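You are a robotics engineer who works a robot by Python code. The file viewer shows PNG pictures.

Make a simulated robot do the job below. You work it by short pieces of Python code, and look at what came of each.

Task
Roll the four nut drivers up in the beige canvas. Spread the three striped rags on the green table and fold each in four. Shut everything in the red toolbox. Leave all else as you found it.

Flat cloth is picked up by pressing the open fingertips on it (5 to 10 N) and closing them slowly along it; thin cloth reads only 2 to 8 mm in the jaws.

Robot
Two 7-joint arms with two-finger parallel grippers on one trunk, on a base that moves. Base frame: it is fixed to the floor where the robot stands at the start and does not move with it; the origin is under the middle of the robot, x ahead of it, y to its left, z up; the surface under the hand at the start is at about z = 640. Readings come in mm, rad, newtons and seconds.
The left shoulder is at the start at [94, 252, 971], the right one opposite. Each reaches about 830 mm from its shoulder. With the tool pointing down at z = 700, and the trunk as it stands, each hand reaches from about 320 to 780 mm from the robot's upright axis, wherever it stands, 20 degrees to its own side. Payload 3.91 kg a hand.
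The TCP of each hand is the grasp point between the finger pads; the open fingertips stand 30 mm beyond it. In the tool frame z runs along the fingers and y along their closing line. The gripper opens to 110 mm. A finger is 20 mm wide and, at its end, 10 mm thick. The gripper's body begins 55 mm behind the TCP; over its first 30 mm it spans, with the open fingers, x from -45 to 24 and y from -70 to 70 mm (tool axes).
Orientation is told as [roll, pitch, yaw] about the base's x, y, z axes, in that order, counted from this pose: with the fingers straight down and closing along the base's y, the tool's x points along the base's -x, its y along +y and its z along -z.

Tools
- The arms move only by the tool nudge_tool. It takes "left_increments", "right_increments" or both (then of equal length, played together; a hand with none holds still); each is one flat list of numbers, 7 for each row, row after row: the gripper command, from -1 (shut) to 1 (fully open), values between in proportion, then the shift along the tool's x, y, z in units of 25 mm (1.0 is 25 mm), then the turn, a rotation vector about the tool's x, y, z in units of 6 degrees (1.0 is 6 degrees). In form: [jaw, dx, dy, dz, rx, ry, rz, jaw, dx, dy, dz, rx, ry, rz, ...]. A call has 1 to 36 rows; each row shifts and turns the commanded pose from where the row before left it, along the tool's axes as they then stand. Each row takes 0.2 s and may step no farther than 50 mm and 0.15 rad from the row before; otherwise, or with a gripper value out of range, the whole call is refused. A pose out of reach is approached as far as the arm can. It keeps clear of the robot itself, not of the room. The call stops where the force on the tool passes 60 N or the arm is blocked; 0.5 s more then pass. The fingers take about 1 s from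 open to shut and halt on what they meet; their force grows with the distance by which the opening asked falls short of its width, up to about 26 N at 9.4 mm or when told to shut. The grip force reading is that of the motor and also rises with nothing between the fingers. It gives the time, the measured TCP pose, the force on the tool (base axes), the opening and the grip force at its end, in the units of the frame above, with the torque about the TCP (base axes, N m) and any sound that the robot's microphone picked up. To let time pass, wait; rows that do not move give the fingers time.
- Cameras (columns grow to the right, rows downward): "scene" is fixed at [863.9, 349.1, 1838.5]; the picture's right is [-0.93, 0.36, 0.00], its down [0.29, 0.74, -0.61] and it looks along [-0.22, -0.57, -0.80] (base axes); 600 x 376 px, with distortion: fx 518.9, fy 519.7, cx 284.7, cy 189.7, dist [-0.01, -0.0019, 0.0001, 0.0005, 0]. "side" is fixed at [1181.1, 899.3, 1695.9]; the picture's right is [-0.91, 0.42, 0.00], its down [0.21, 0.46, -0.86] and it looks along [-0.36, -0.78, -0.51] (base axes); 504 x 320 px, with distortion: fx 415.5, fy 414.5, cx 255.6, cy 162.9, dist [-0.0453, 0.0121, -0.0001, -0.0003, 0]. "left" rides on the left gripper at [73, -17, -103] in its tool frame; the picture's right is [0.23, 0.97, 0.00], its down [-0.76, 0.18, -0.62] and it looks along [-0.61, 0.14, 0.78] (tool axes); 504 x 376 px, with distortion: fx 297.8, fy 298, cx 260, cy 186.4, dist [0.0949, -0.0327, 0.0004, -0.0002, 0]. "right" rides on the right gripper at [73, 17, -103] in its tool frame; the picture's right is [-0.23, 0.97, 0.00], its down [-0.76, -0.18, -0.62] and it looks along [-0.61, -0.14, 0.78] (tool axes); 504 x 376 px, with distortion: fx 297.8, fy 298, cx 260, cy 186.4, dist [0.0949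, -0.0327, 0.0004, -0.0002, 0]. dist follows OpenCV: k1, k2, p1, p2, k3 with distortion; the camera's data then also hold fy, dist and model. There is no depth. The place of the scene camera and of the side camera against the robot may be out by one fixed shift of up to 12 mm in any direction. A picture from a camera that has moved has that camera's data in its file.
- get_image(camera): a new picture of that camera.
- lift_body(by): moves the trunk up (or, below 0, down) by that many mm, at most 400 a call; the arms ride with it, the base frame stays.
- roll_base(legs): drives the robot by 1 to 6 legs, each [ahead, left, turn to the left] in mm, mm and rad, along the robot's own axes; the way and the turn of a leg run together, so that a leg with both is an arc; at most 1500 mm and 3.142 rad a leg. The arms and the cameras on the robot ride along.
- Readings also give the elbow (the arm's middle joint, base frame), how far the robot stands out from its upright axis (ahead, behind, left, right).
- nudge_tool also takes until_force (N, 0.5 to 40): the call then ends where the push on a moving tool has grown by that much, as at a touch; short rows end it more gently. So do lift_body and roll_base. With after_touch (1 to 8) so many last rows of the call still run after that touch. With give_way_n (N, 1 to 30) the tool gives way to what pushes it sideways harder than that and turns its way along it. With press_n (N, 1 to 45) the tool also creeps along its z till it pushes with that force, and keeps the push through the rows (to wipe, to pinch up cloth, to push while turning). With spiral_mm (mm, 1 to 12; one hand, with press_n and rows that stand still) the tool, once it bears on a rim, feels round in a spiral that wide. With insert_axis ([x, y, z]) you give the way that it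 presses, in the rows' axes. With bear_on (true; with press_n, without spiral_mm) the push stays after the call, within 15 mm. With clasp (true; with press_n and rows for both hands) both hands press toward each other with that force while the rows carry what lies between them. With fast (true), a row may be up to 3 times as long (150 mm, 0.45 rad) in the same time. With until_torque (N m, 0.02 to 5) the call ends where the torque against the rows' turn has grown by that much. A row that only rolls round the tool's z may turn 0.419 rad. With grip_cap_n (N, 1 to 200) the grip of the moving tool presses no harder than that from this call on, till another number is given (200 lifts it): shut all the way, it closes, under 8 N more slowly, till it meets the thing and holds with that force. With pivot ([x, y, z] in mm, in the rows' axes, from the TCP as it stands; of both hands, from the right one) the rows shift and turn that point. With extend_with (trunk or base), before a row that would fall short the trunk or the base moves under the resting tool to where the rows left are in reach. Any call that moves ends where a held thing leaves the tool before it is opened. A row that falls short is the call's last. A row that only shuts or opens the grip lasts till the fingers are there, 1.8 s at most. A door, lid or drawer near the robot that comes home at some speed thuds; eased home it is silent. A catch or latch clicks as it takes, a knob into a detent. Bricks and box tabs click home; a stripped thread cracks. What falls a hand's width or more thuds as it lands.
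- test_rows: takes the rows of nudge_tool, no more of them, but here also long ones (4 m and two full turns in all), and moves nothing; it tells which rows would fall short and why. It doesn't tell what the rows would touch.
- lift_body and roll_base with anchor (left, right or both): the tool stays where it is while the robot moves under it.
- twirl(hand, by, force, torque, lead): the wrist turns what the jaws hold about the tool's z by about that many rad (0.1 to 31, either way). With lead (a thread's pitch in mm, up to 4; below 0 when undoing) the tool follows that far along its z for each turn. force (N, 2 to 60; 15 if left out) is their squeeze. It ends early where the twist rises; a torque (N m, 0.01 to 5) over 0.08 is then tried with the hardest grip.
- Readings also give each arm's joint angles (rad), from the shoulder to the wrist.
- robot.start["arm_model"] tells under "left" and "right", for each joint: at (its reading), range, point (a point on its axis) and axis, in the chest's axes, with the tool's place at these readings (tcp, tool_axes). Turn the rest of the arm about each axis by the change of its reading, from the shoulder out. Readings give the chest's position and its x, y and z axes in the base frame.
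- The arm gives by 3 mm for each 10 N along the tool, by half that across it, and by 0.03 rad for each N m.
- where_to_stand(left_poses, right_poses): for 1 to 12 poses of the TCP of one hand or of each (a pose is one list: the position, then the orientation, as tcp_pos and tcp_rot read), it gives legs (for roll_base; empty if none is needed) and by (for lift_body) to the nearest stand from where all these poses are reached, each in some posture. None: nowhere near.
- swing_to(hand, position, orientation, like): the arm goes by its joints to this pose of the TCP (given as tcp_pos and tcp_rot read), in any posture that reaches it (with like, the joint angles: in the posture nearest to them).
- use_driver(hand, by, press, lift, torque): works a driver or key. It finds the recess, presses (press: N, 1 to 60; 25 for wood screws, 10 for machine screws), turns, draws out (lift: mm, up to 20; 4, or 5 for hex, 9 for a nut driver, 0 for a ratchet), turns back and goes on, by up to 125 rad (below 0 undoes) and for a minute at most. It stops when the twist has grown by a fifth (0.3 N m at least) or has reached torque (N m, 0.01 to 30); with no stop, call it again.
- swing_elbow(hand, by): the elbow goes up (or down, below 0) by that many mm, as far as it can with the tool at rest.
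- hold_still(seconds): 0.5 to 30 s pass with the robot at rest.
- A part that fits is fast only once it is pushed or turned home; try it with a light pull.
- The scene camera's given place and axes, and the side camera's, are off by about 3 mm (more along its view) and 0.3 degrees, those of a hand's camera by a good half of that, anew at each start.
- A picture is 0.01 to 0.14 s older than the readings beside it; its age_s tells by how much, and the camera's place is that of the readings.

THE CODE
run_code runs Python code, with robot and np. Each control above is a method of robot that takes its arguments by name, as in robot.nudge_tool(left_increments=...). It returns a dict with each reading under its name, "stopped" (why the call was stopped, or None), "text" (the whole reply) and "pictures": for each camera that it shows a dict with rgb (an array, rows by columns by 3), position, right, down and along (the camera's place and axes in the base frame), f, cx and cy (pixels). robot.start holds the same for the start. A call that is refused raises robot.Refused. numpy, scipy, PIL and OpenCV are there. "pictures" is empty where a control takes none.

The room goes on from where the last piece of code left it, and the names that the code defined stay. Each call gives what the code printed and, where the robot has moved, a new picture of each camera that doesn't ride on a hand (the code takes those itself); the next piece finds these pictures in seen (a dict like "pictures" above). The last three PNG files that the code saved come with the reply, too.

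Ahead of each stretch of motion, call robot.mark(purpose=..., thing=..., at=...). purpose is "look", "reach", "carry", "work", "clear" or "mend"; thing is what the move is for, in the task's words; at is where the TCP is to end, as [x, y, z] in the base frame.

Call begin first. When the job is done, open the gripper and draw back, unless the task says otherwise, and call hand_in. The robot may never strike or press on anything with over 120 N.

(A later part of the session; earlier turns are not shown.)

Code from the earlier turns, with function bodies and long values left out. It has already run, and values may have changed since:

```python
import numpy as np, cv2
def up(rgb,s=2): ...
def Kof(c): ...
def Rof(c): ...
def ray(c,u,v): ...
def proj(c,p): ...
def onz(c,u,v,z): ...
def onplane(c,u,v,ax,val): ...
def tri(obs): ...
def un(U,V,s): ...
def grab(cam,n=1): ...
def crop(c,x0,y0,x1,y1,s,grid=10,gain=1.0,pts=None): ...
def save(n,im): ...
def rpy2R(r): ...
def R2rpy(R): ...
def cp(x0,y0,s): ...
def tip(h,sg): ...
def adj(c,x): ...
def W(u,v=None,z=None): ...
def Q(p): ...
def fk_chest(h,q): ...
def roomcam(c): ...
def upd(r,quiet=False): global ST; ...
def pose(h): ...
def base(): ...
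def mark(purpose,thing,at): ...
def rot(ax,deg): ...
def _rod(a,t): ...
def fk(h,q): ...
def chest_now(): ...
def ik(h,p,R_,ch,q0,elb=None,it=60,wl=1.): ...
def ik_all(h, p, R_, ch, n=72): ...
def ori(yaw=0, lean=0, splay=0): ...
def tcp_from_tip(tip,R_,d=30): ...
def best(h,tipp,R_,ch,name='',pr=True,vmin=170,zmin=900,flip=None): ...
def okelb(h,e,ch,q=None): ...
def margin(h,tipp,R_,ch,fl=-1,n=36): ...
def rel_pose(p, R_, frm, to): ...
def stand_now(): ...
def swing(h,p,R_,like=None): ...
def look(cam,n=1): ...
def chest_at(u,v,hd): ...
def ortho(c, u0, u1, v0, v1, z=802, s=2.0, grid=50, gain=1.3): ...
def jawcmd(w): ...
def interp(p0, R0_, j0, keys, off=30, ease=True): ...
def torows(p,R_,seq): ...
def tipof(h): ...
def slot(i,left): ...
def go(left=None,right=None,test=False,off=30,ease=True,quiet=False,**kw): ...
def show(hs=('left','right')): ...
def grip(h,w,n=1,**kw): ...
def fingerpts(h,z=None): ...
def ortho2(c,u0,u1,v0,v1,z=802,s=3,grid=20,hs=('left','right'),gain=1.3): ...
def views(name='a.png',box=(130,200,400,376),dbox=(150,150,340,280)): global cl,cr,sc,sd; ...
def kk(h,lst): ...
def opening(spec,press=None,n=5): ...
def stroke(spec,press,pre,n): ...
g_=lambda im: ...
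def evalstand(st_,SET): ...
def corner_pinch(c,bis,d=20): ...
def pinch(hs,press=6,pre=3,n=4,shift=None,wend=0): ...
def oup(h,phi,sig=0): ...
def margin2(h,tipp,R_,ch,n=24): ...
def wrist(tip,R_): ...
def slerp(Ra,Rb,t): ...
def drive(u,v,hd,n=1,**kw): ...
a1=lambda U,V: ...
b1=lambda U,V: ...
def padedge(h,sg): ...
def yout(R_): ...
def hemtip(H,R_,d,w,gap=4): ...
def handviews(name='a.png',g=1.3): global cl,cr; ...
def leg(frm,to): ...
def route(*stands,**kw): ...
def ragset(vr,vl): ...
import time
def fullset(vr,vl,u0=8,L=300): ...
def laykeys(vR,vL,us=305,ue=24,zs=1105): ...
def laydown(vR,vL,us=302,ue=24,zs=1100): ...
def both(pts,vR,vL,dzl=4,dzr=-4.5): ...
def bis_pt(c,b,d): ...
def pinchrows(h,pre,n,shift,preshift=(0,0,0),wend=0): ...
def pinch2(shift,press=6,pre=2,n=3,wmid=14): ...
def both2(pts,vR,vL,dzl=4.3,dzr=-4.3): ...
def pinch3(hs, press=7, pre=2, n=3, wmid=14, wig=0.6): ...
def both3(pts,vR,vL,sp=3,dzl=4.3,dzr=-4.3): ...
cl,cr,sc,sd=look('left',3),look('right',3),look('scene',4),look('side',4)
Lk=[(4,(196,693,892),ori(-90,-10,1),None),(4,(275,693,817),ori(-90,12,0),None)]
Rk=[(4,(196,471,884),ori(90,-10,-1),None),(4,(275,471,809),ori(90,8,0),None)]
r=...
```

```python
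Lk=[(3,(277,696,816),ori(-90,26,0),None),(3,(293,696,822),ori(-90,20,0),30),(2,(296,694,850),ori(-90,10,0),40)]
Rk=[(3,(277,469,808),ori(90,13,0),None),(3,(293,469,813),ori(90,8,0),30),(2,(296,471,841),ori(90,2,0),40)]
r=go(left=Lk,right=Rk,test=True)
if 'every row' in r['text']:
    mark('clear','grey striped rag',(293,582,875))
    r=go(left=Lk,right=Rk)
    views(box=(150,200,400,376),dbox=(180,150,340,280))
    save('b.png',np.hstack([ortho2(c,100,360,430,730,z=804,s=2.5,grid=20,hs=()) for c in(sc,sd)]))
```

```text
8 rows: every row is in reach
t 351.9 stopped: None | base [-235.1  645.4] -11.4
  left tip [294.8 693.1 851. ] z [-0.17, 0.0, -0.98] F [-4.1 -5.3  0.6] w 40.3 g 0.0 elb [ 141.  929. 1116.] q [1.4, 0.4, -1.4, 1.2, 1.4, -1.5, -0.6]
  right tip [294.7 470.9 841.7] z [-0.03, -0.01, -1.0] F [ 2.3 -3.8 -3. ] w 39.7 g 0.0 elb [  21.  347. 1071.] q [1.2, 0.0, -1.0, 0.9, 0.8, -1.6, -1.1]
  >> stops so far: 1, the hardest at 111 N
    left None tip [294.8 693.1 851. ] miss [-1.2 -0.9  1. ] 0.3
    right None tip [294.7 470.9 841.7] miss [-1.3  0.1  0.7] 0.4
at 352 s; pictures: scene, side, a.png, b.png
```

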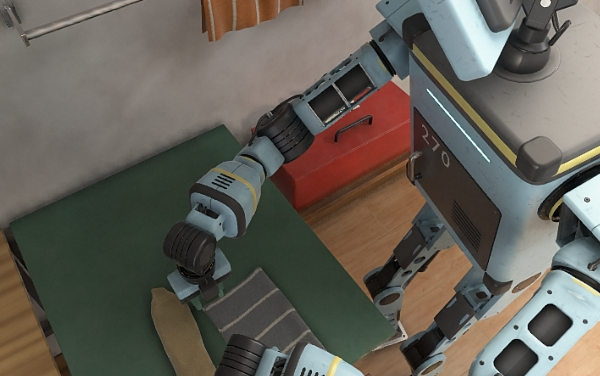

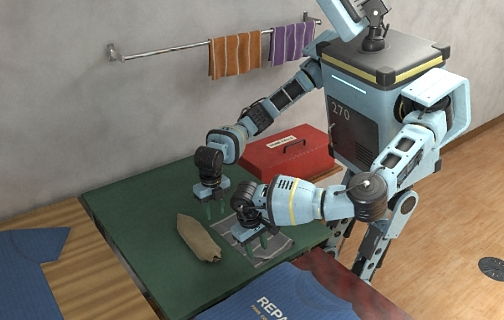

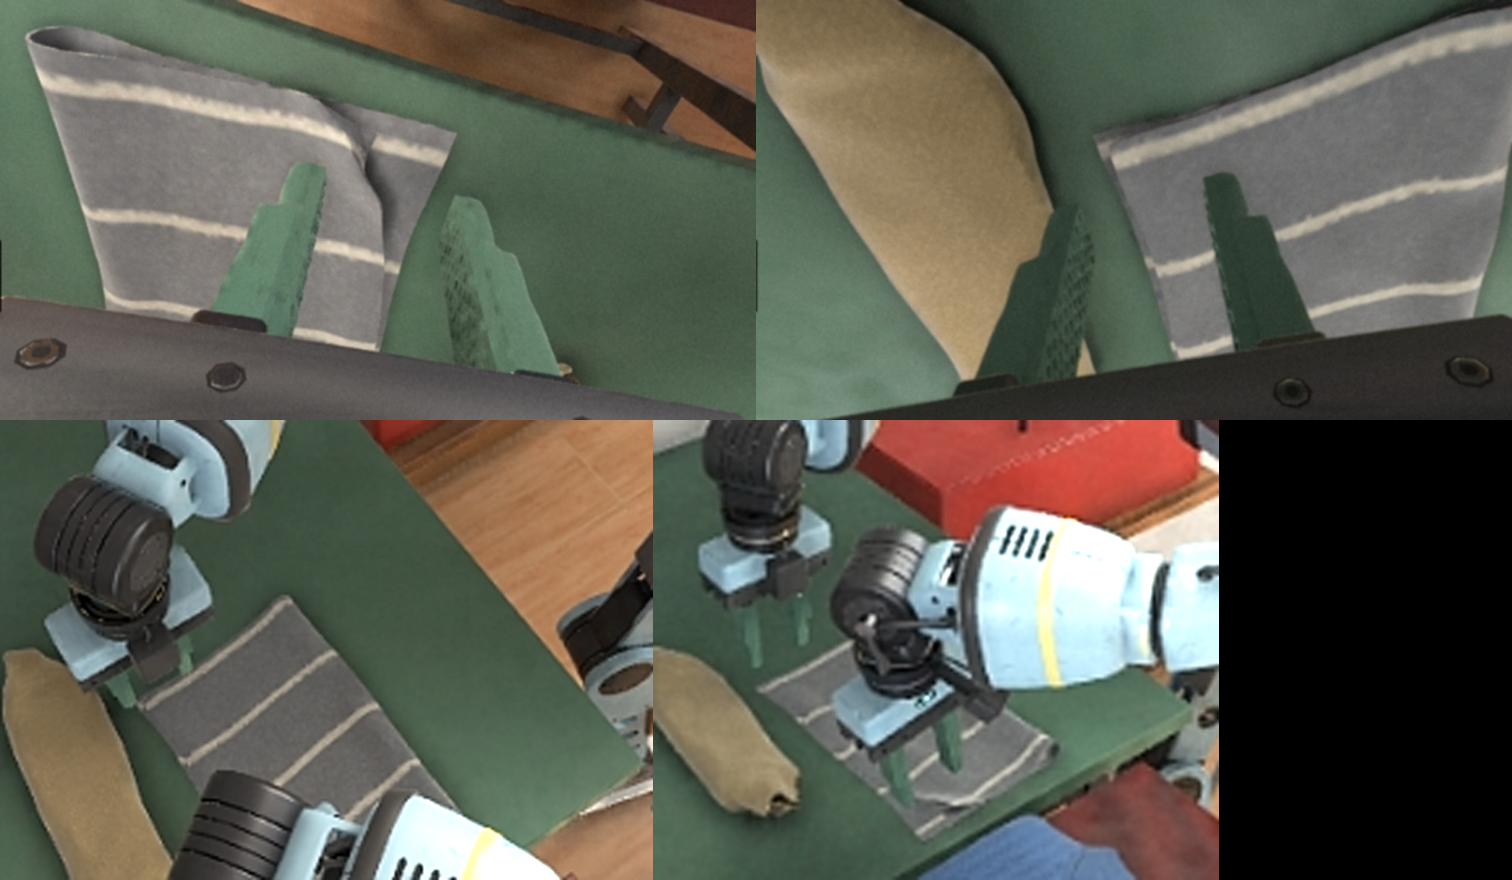

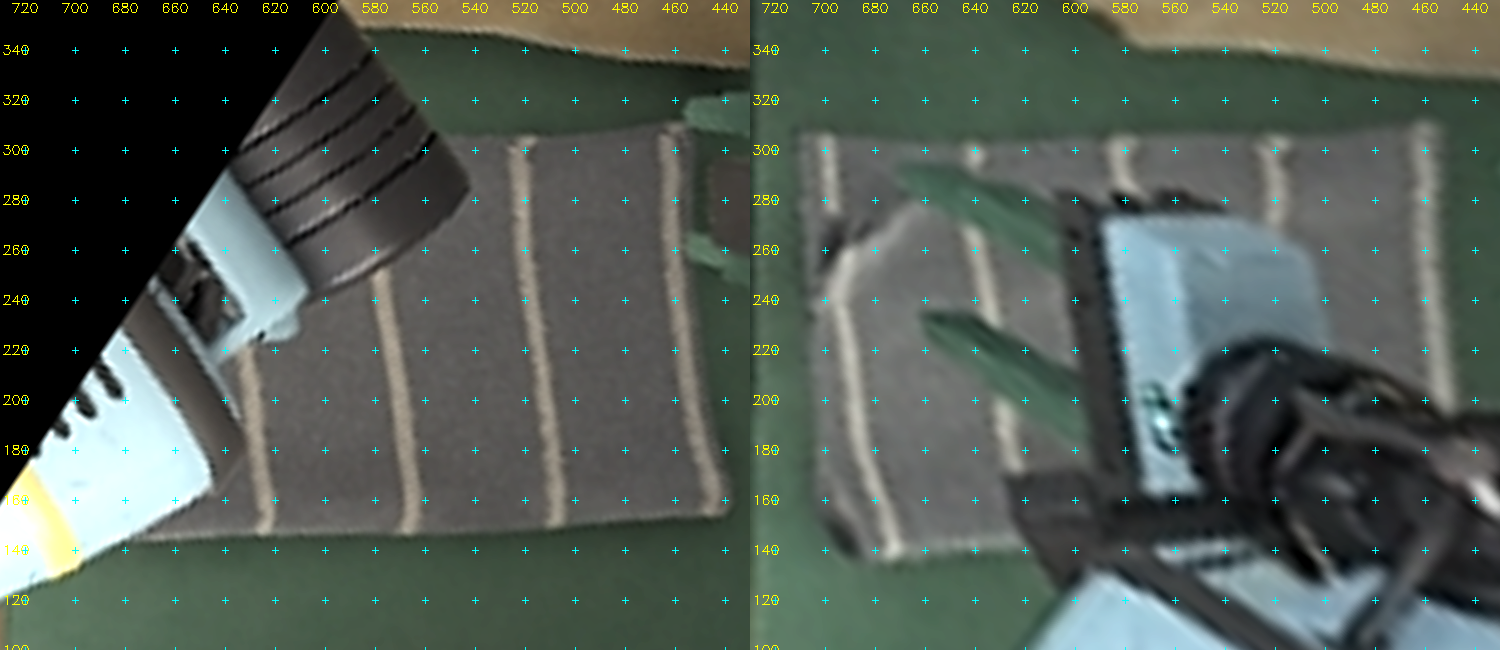

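```python
Lk=[(6,(300,650,858),ori(-134,8,2),70),(6,(302,581,834),ori(-177,7,0),96)]
Rk=[(6,(205,510,852),ori(46,-6,0),70),(6,(163,577,828),ori(3,-8,0),96)]
r=go(left=Lk,right=Rk,test=True)
if 'every row' in r['text']:
    mark('reach','middle of the halved grey rag',(232,579,861))
    r=go(left=Lk,right=Rk)
    cl,cr,sc,sd=look('left',2),look('right',2),look('scene',2),look('side',2)
    save('a.png',np.hstack([ortho2(cl,200,350,440,720,z=807,s=2.7,grid=20,hs=('left',)),ortho2(cr,110,260,440,720,z=803,s=2.7,grid=20,hs=('right',))]))
    views('b.png',box=(150,200,400,376),dbox=(180,150,340,280))
```

```text
12 rows: every row is in reach
t 355.0 stopped: None | base [-235.1  645.4] -11.4
  left tip [302.6 581.8 833.3] z [-0.12, 0.0, -0.99] F [-6.  -5.3 -0.4] w 95.8 g 0.1 elb [ 137.  813. 1120.] q [1.4, 0.0, -1.5, 0.8, 1.3, -1.4, -2.1]
  right tip [163.7 576.8 828.1] z [0.13, 0.0, -0.99] F [ 0.4 -2.6 -1.1] w 96.0 g 0.0 elb [-91. 389. 951.] q [0.7, -0.0, -0.8, 1.7, 0.3, -1.9, 0.7]
  >> stops so far: 1, the hardest at 111 N
    left None tip [302.6 581.8 833.3] miss [ 0.5  0.7 -0.7] 0.3
    right None tip [163.7 576.8 828.1] miss [ 0.9 -0.3  0.1] 0.4
at 355 s; pictures: scene, side, a.png, b.png
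```

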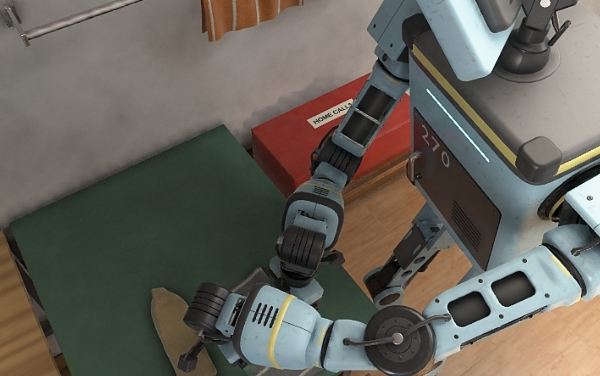

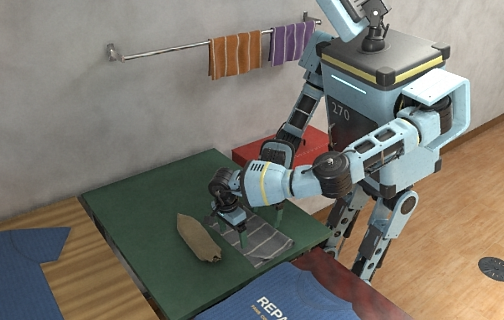

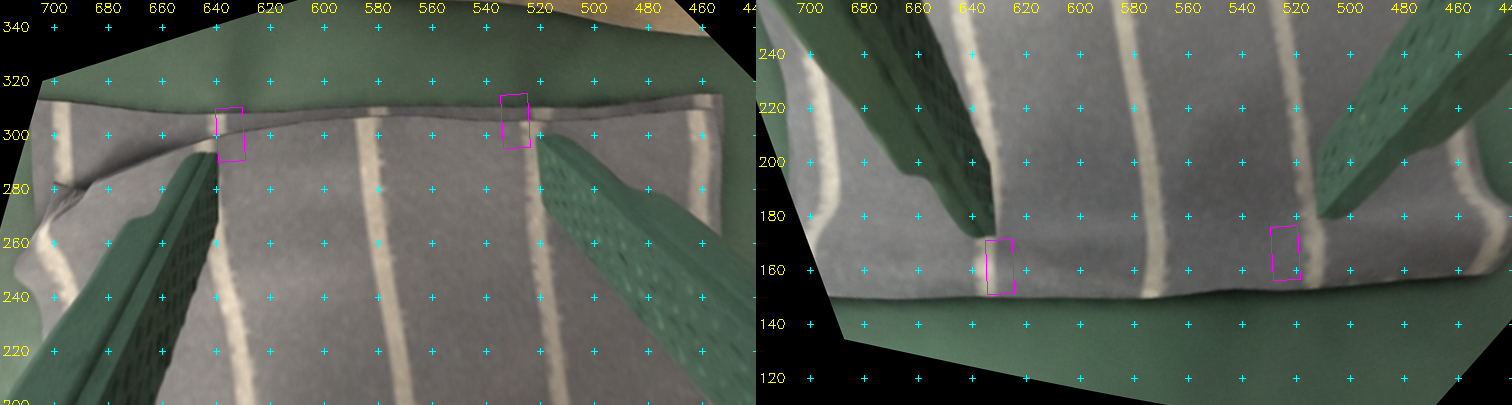

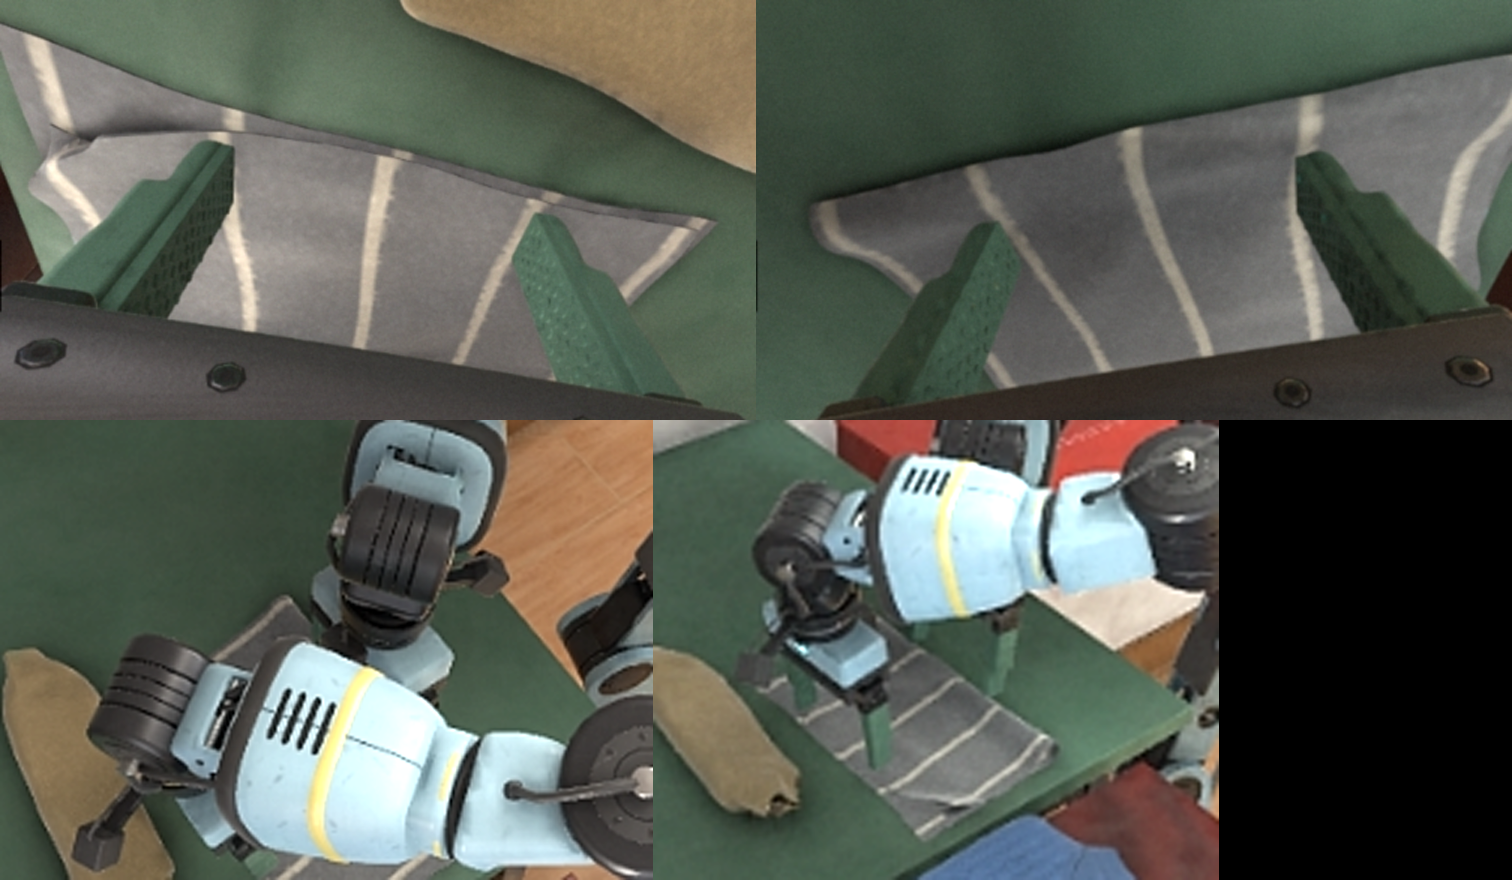

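```python
r=go(left=[(3,(300,581.5,809),ori(-179,7),96)],right=[(3,(161,575.5,803),ori(2,-8),96)],quiet=True)
def gather(spec,press=7,pre=2,n=6):
    K={}
    for h,d in spec.items():
        t=tipof(h); d=np.array(d,float); e=d/np.linalg.norm(d)
        K[h]=[(pre,t+(0,0,-1),None,None),(n,t+d+(0,0,-1),None,14),(1,t+d+.5*e+(0,0,-1),None,0),(3,t+d+2*e+(0,0,-1),None,0)]
    return go(**K,press_n=press,ease=False)
r=gather({'left':(-3,0,0),'right':(-3,0,0)})
handviews('a.png',g=1.6)
```

```text
t 365.9 stopped: None | base [-235.   645.3] -11.4
  left tip [295.6 579.9 806.5] z [-0.11, -0.01, -0.99] F [-4.6 -5.7  7.8] w 11.5 g 25.6 elb [ 130.  811. 1106.] q [1.4, 0.0, -1.5, 0.8, 1.3, -1.4, -2.2]
  right tip [159.1 575.8 799.4] z [0.15, 0.0, -0.99] F [ 3.  -3.6  6.4] w 7.8 g 7.4 elb [-105.  386.  944.] q [0.7, -0.0, -0.8, 1.6, 0.2, -1.8, 0.7]
  >> stops so far: 1, the hardest at 111 N
    left None tip [295.6 579.9 806.5] miss [ 0.4 -1.3 -2.2] 0.6
    right None tip [159.1 575.8 799.4] miss [ 2.5  0.2 -2.6] 0.4
at 366 s; pictures: scene, side, a.png
```

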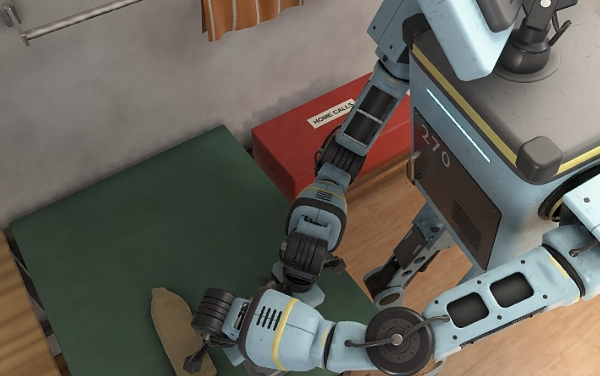

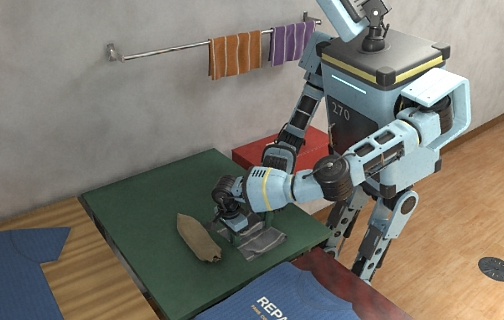

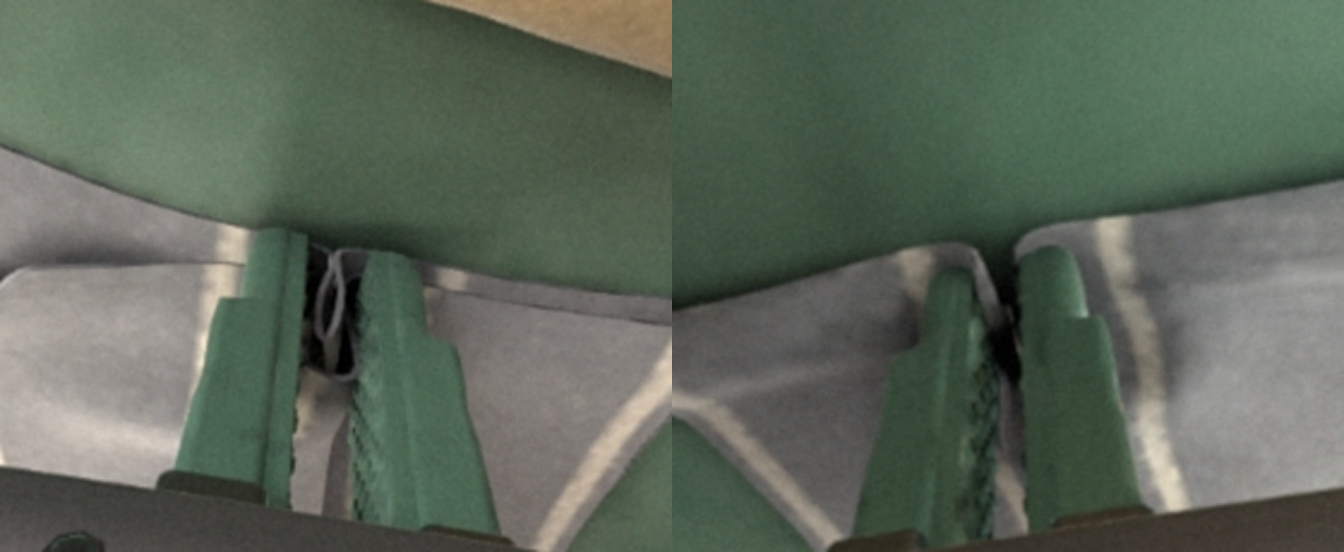

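```python
Lk=[(3,(299,570,850),ori(-180,5,0),None),(4,(306,545,925),ori(-180,0,4),None)]
Rk=[(3,(163,568,842),ori(1,-11,0),None),(4,(171,548,917),ori(0,-18,4),None)]
L2=[(2,(307,556,888),ori(-180,1,10),None),(3,(308,600,842),ori(-180,3,20),None),(3,(309,660,822),ori(-180,4,28),None)]
R2=[(2,(172,559,880),ori(0,-17,10),None),(3,(173,603,834),ori(0,-15,20),None),(3,(174,663,814),ori(0,-14,28),None)]
r=go(left=Lk+L2,right=Rk+R2,test=True)
mark('work','grey striped rag, second fold',(240,675,845))
r=go(left=Lk,right=Rk)
views(box=(150,200,400,376),dbox=(180,150,340,280))
```

```text
15 rows: right hand would fall short: row 15 (row 15: the arm would meet the robot's body; short by 13.0 mm and 0.035 rad; no clear posture reaches the last pose from here; it does with the base 71.0 mm ahead and 71.0 to the left; it does with the tool turned by [0.244, 0.052, 0.07] rad about the base axes; with extend_with the robot looks for a place from which the rows are in reach)
t 367.8 stopped: None | base [-235.1  645.4] -11.4
  left tip [305.7 545.1 920.5] z [-0.01, -0.06, -1.0] F [-6.2 -5.4 -0.4] w 11.4 g 25.0 elb [ 150.  822. 1153.] q [1.5, 0.1, -1.4, 1.0, 1.3, -1.5, -2.0]
  right tip [170.3 547.6 912.3] z [0.31, -0.07, -0.95] F [ 0.5 -2.2 -1.3] w 7.5 g 6.3 elb [-63. 348. 975.] q [0.8, 0.1, -0.9, 1.9, 0.3, -2.0, 0.8]
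  >> stops so far: 1, the hardest at 111 N
    left None tip [305.7 545.1 920.5] miss [-0.  -0.3 -4.4] 1.0
    right None tip [170.3 547.6 912.3] miss [-0.7 -0.3 -4.7] 0.2
at 369 s; pictures: scene, side, a.png
```

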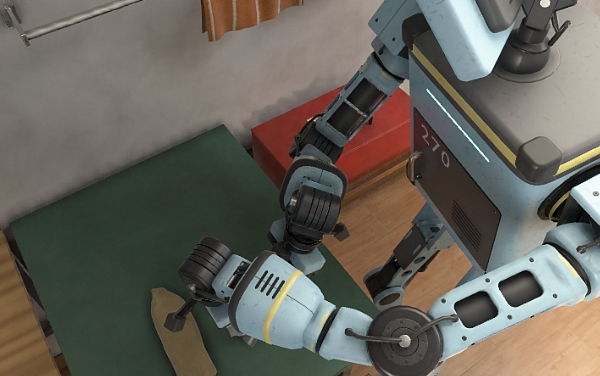

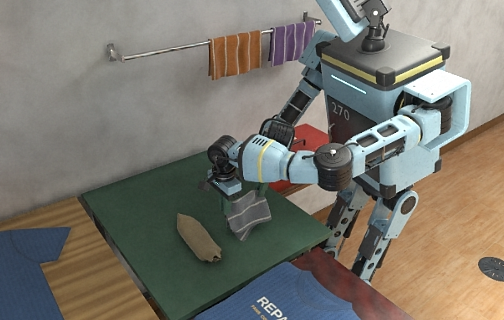

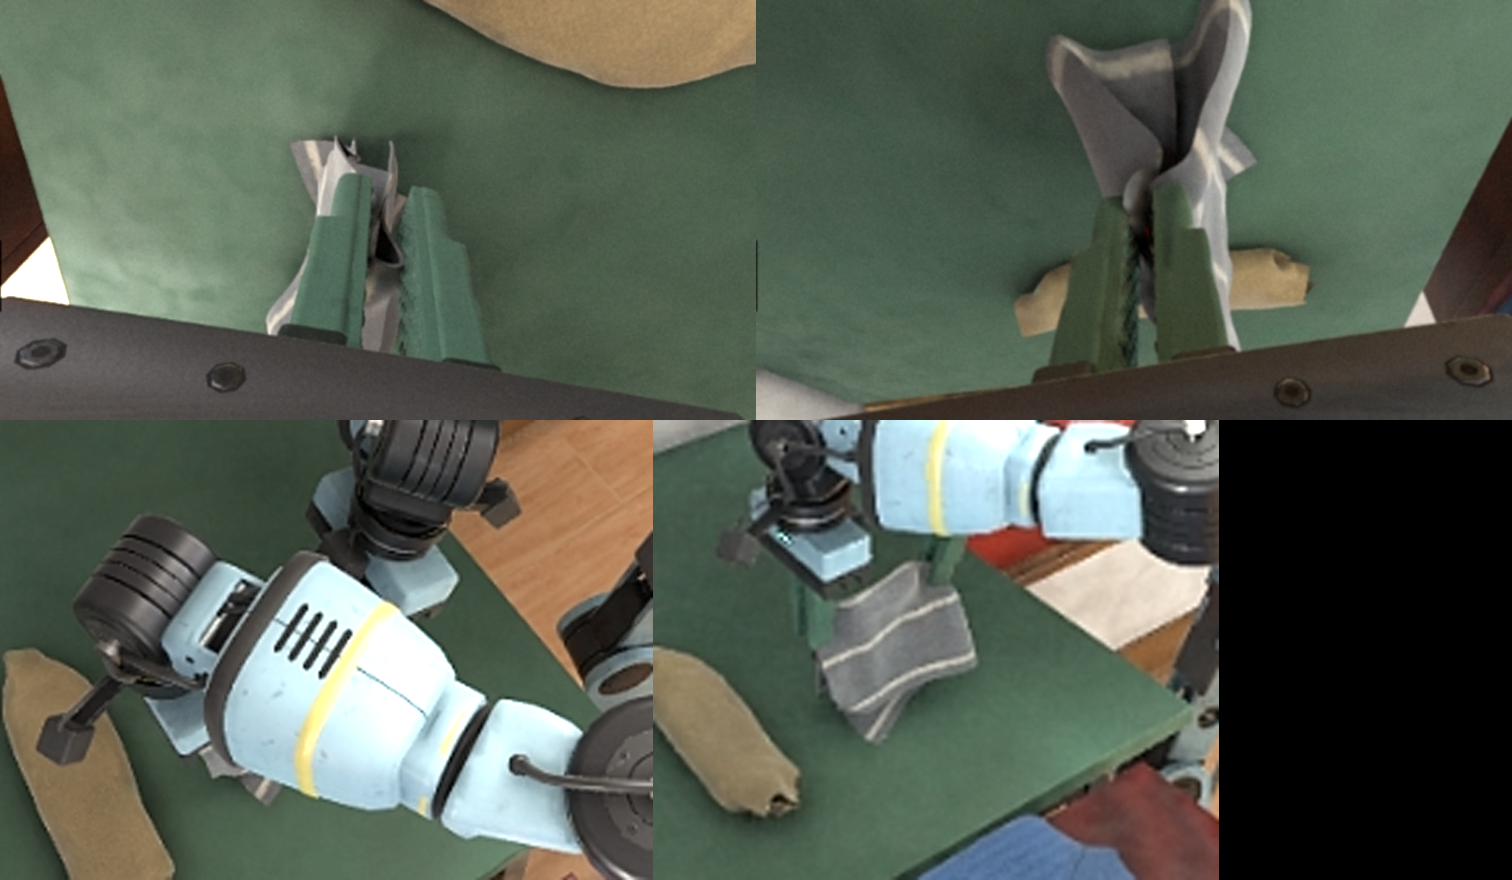

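```python
cl,cr,sc,sd=look('left',3),look('right',3),look('scene',4),look('side',5)
save('a.png',np.hstack([crop(cl,170,70,310,240,4.5,grid=10,gain=1.6),crop(cr,170,0,350,170,4.5,grid=10,gain=1.7)]))
save('b.png',np.hstack([crop(sd,215,180,285,250,11,grid=10,gain=1.7),crop(sc,195,306,265,376,11,grid=10,gain=1.7)]))
```

```text
at 369 s; pictures: a.png, b.png
```

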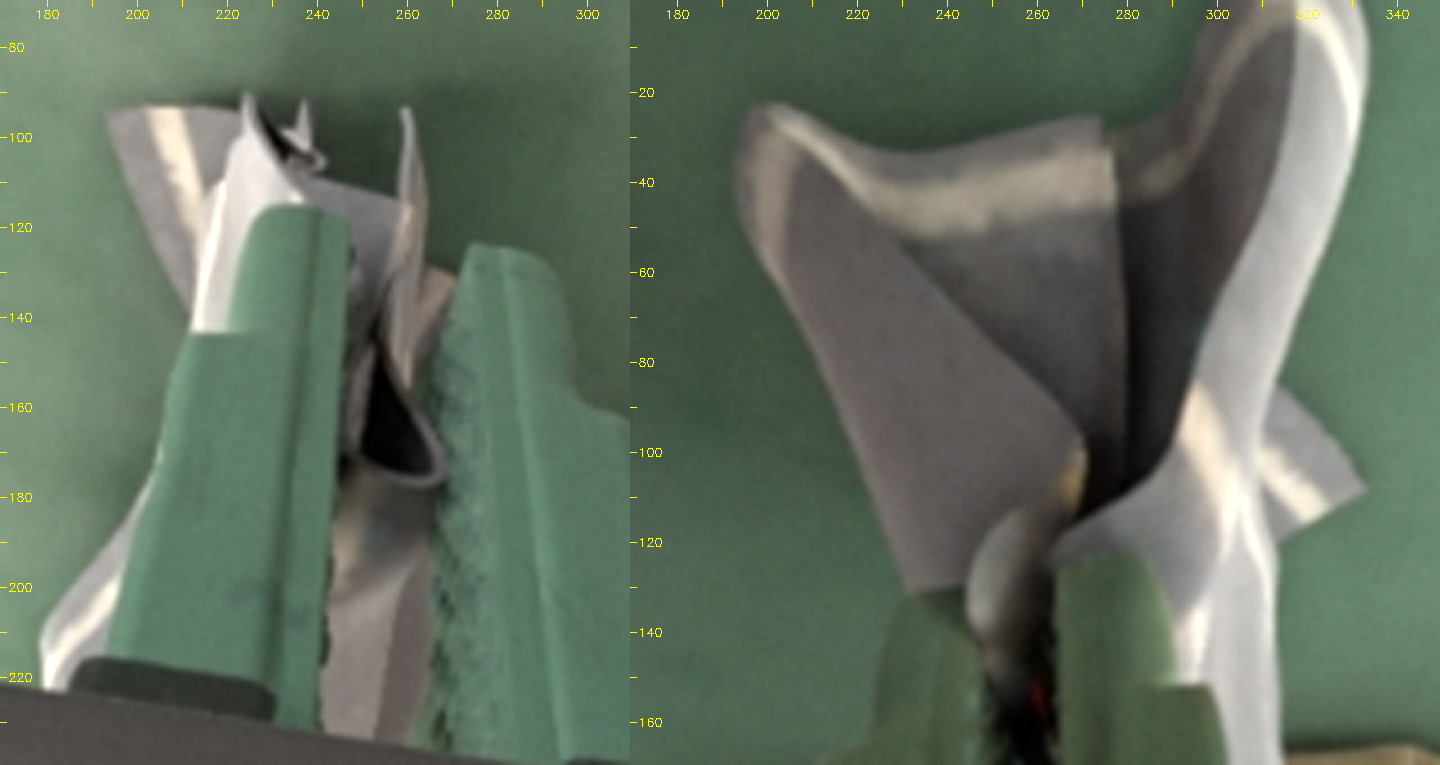

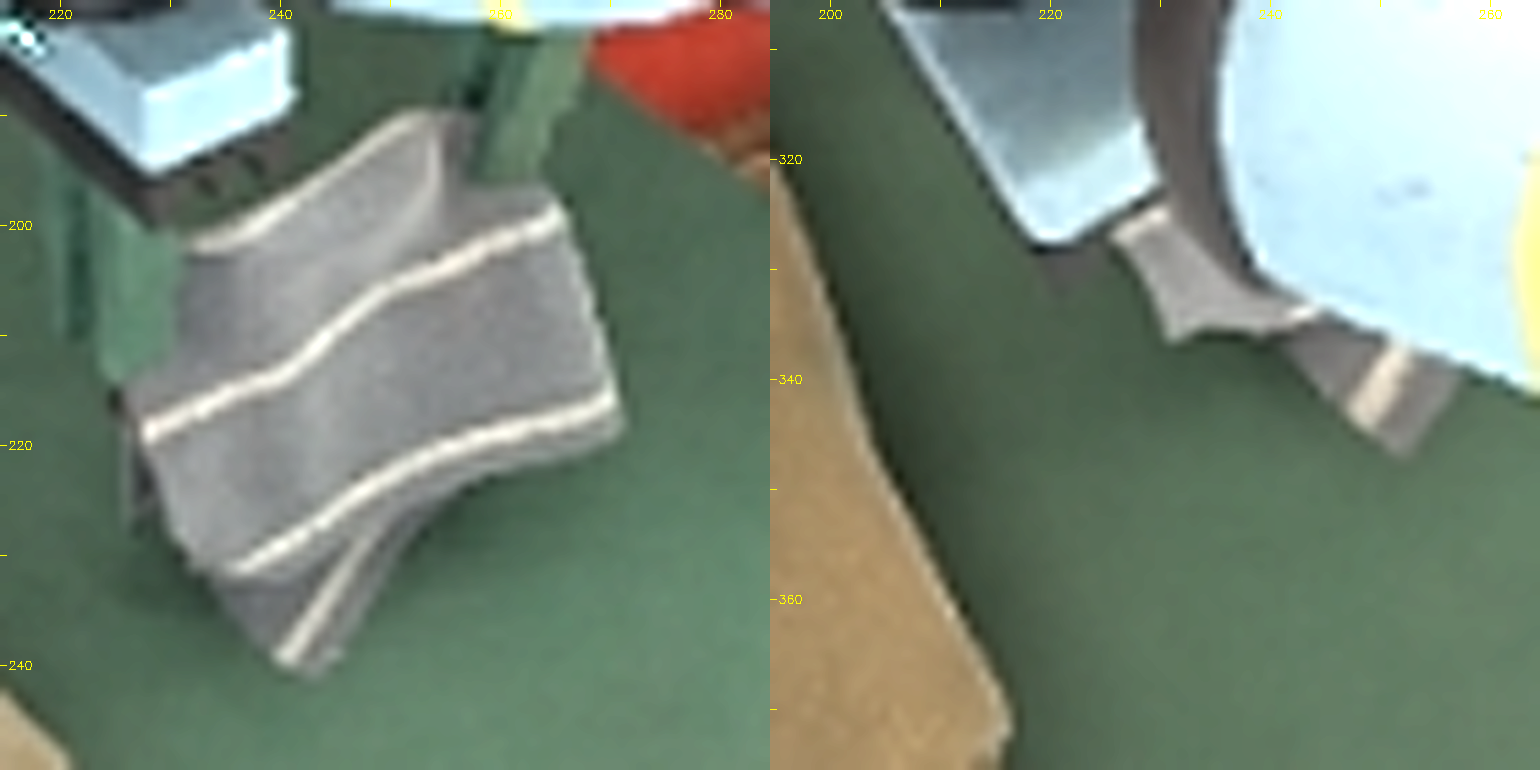

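```python
tl,tr=tipof('left'),tipof('right')
Lk=[(2,tl+(2,0,6),None,None),(4,(290,570,1010),ori(-180,-25,4),None),(6,(255,620,1160),ori(-180,-65,4),None)]
Rk=[(2,tr+(-4,0,4),ori(0,-20,3),40),(4,(125,480,945),ori(30,-30,-4),50),(6,(130,420,930),ori(75,-55,-12),50)]
r=go(left=Lk,right=Rk,test=True)
if 'every row' in r['text']:
    mark('mend','grey striped rag',(228,620,1173))
    r=go(left=Lk,right=Rk)
    time.sleep(2)
    cl,cr,sc,sd=look('left',2),look('right',2),look('scene',3),look('side',3)
    save('a.png',np.hstack([crop(sd,180,120,320,280,5,grid=10,gain=1.5),crop(sc,170,216,330,376,5,grid=10,gain=1.5)]))
    save('b.png',np.hstack([crop(cl,0,0,504,376,1.5,grid=0,gain=1.4),crop(cr,0,0,504,376,1.5,grid=0,gain=1.4)]))
```

```text
13 rows: every row is in reach
t 371.6 stopped: None | base [-235.1  645.4] -11.4
  left tip [ 254.7  621.7 1159.1] z [0.9, -0.07, -0.42] F [-6.  -6.5  1. ] w 11.4 g 24.7 elb [ 164.  926. 1269.] q [1.9, 0.4, -1.6, 2.2, 0.6, -1.9, -1.3]
  right tip [129.5 420.7 930.3] z [0.8, 0.21, -0.56] F [ 2.2 -2.6 -1.8] w 50.6 g 0.2 elb [-214.  116. 1058.] q [0.7, 1.0, -1.1, 2.4, 0.0, -1.0, -0.1]
  >> stops so far: 1, the hardest at 111 N
    left None tip [ 254.7  621.7 1159.1] miss [-0.4  1.8 -0.9] 0.3
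    right None tip [129.5 420.7 930.3] miss [-0.5  0.7  0.4] 0.3
at 376 s; pictures: scene, side, a.png, b.png
```

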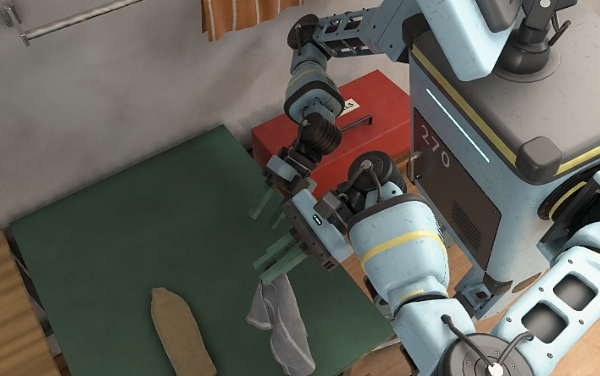

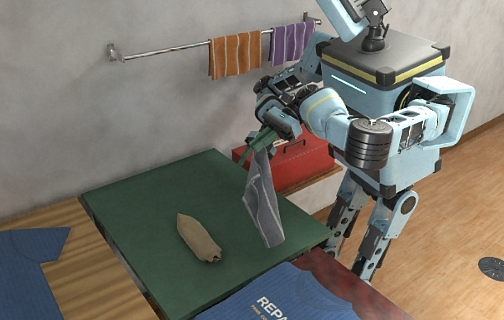

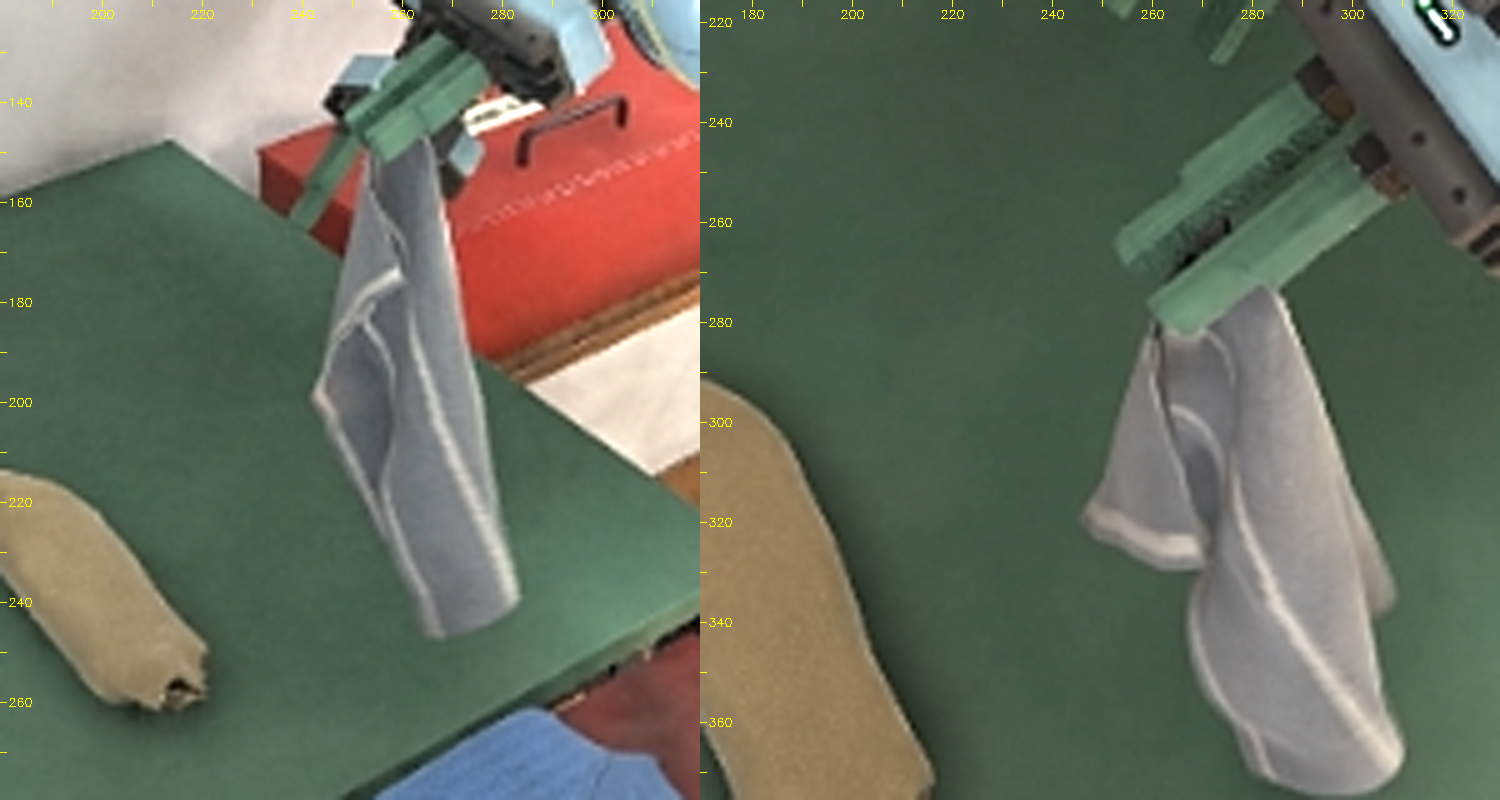

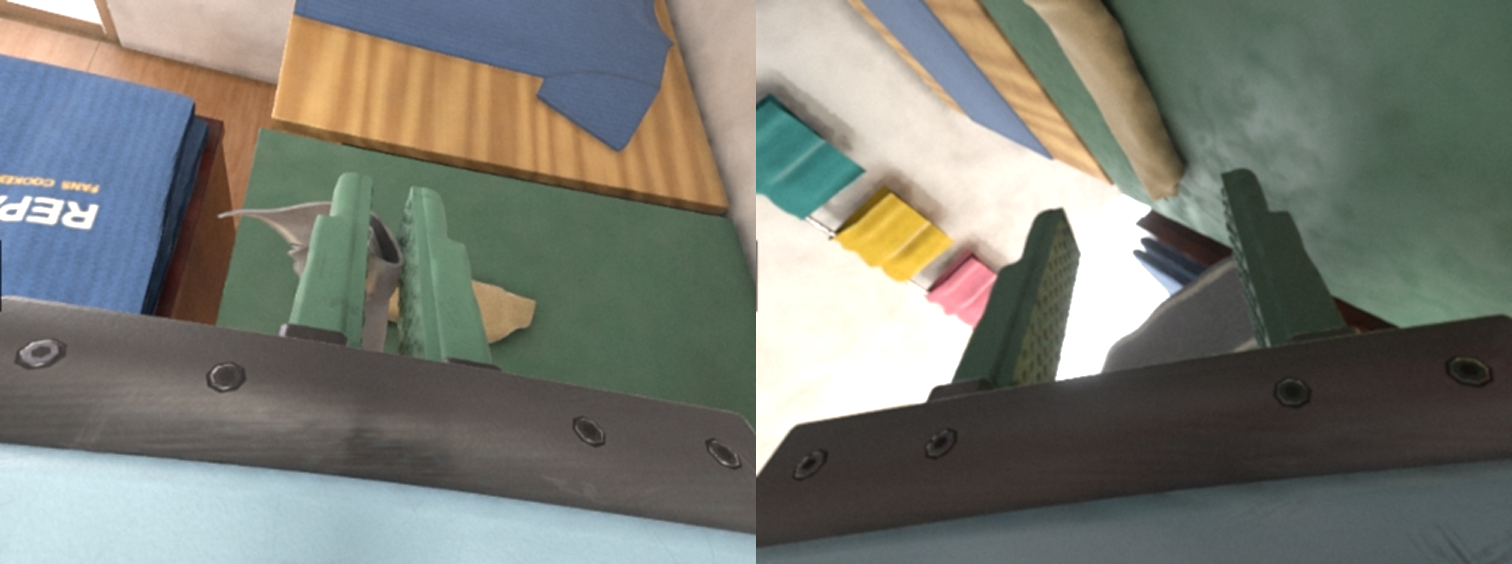

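```python
cl,cr,sc,sd=look('left',2),look('right',2),look('scene',5),look('side',5)
save('a.png',np.hstack([crop(sd,230,140,290,230,10,grid=5,gain=1.6),crop(sc,235,265,315,355,10,grid=5,gain=1.6)]))
for nm,a,b in(('A',(242.3,198.5),(245.8,319.3)),('grip',(252.5,151),(260,281)),('low1',(265,247),(281,371)),('low2',(283,240),(310,366)),('B',(260,174),(262,300))):
    print(nm,tri([(sd,*a),(sc,*b)]))
print(proj(sd,tipof('left')),proj(sc,tipof('left')))
```

```text
A (array([275.9, 603.6, 985. ]), [0.4, 0.4])
grip (array([ 256.2,  629.8, 1149.8]), [0.7, 0.7])
low1 (array([245.3, 670.8, 827.2]), [3.1, 3.1])
low2 (array([198.2, 699.8, 850.3]), [2.8, 2.8])
B (array([ 246.2,  633.7, 1075.8]), [9.9, 9.9])
[[251.4 146.8]] [[257.2 273.4]]
at 377 s; pictures: a.png
```

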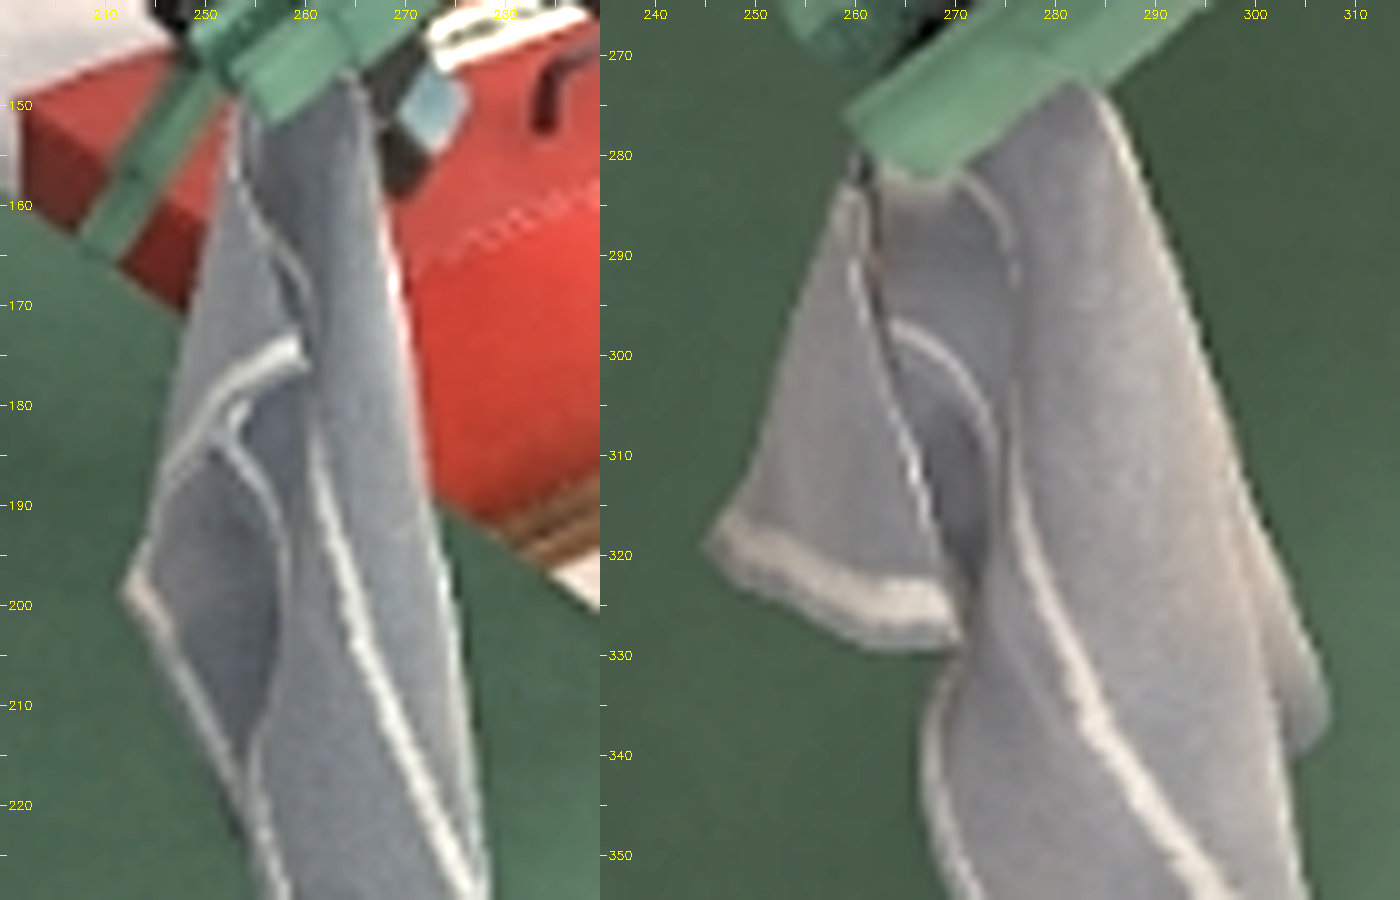

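```python
print('A',tri([(sd,260,176),(sc,270.5,328)]),tri([(sd,260,176),(sc,270.5,328),(cl,146,143.5)]))
print('B',tri([(sd,253.5,180),(sc,263.5,297.5)]),tri([(sd,251,183),(sc,263.5,297.5)]))
save('a.png',np.hstack([crop(cl,130,100,290,240,5,grid=10,gain=1.6),crop(cr,210,130,370,270,5,grid=10,gain=1.6)]))
save('b.png',np.hstack([crop(sd,245,195,295,255,12,grid=5,gain=1.6),crop(sc,260,316,320,376,12,grid=5,gain=1.6)]))
```

```text
A (array([ 272.6,  683. , 1102.7]), [0.0, 0.0]) (array([ 273.4,  684.1, 1104.2]), [0.5, 0.7, 0.4])
B (array([ 239.6,  609.2, 1038.6]), [1.1, 1.1]) (array([ 238.2,  600.2, 1022.3]), [1.9, 1.9])
at 377 s; pictures: a.png, b.png
```

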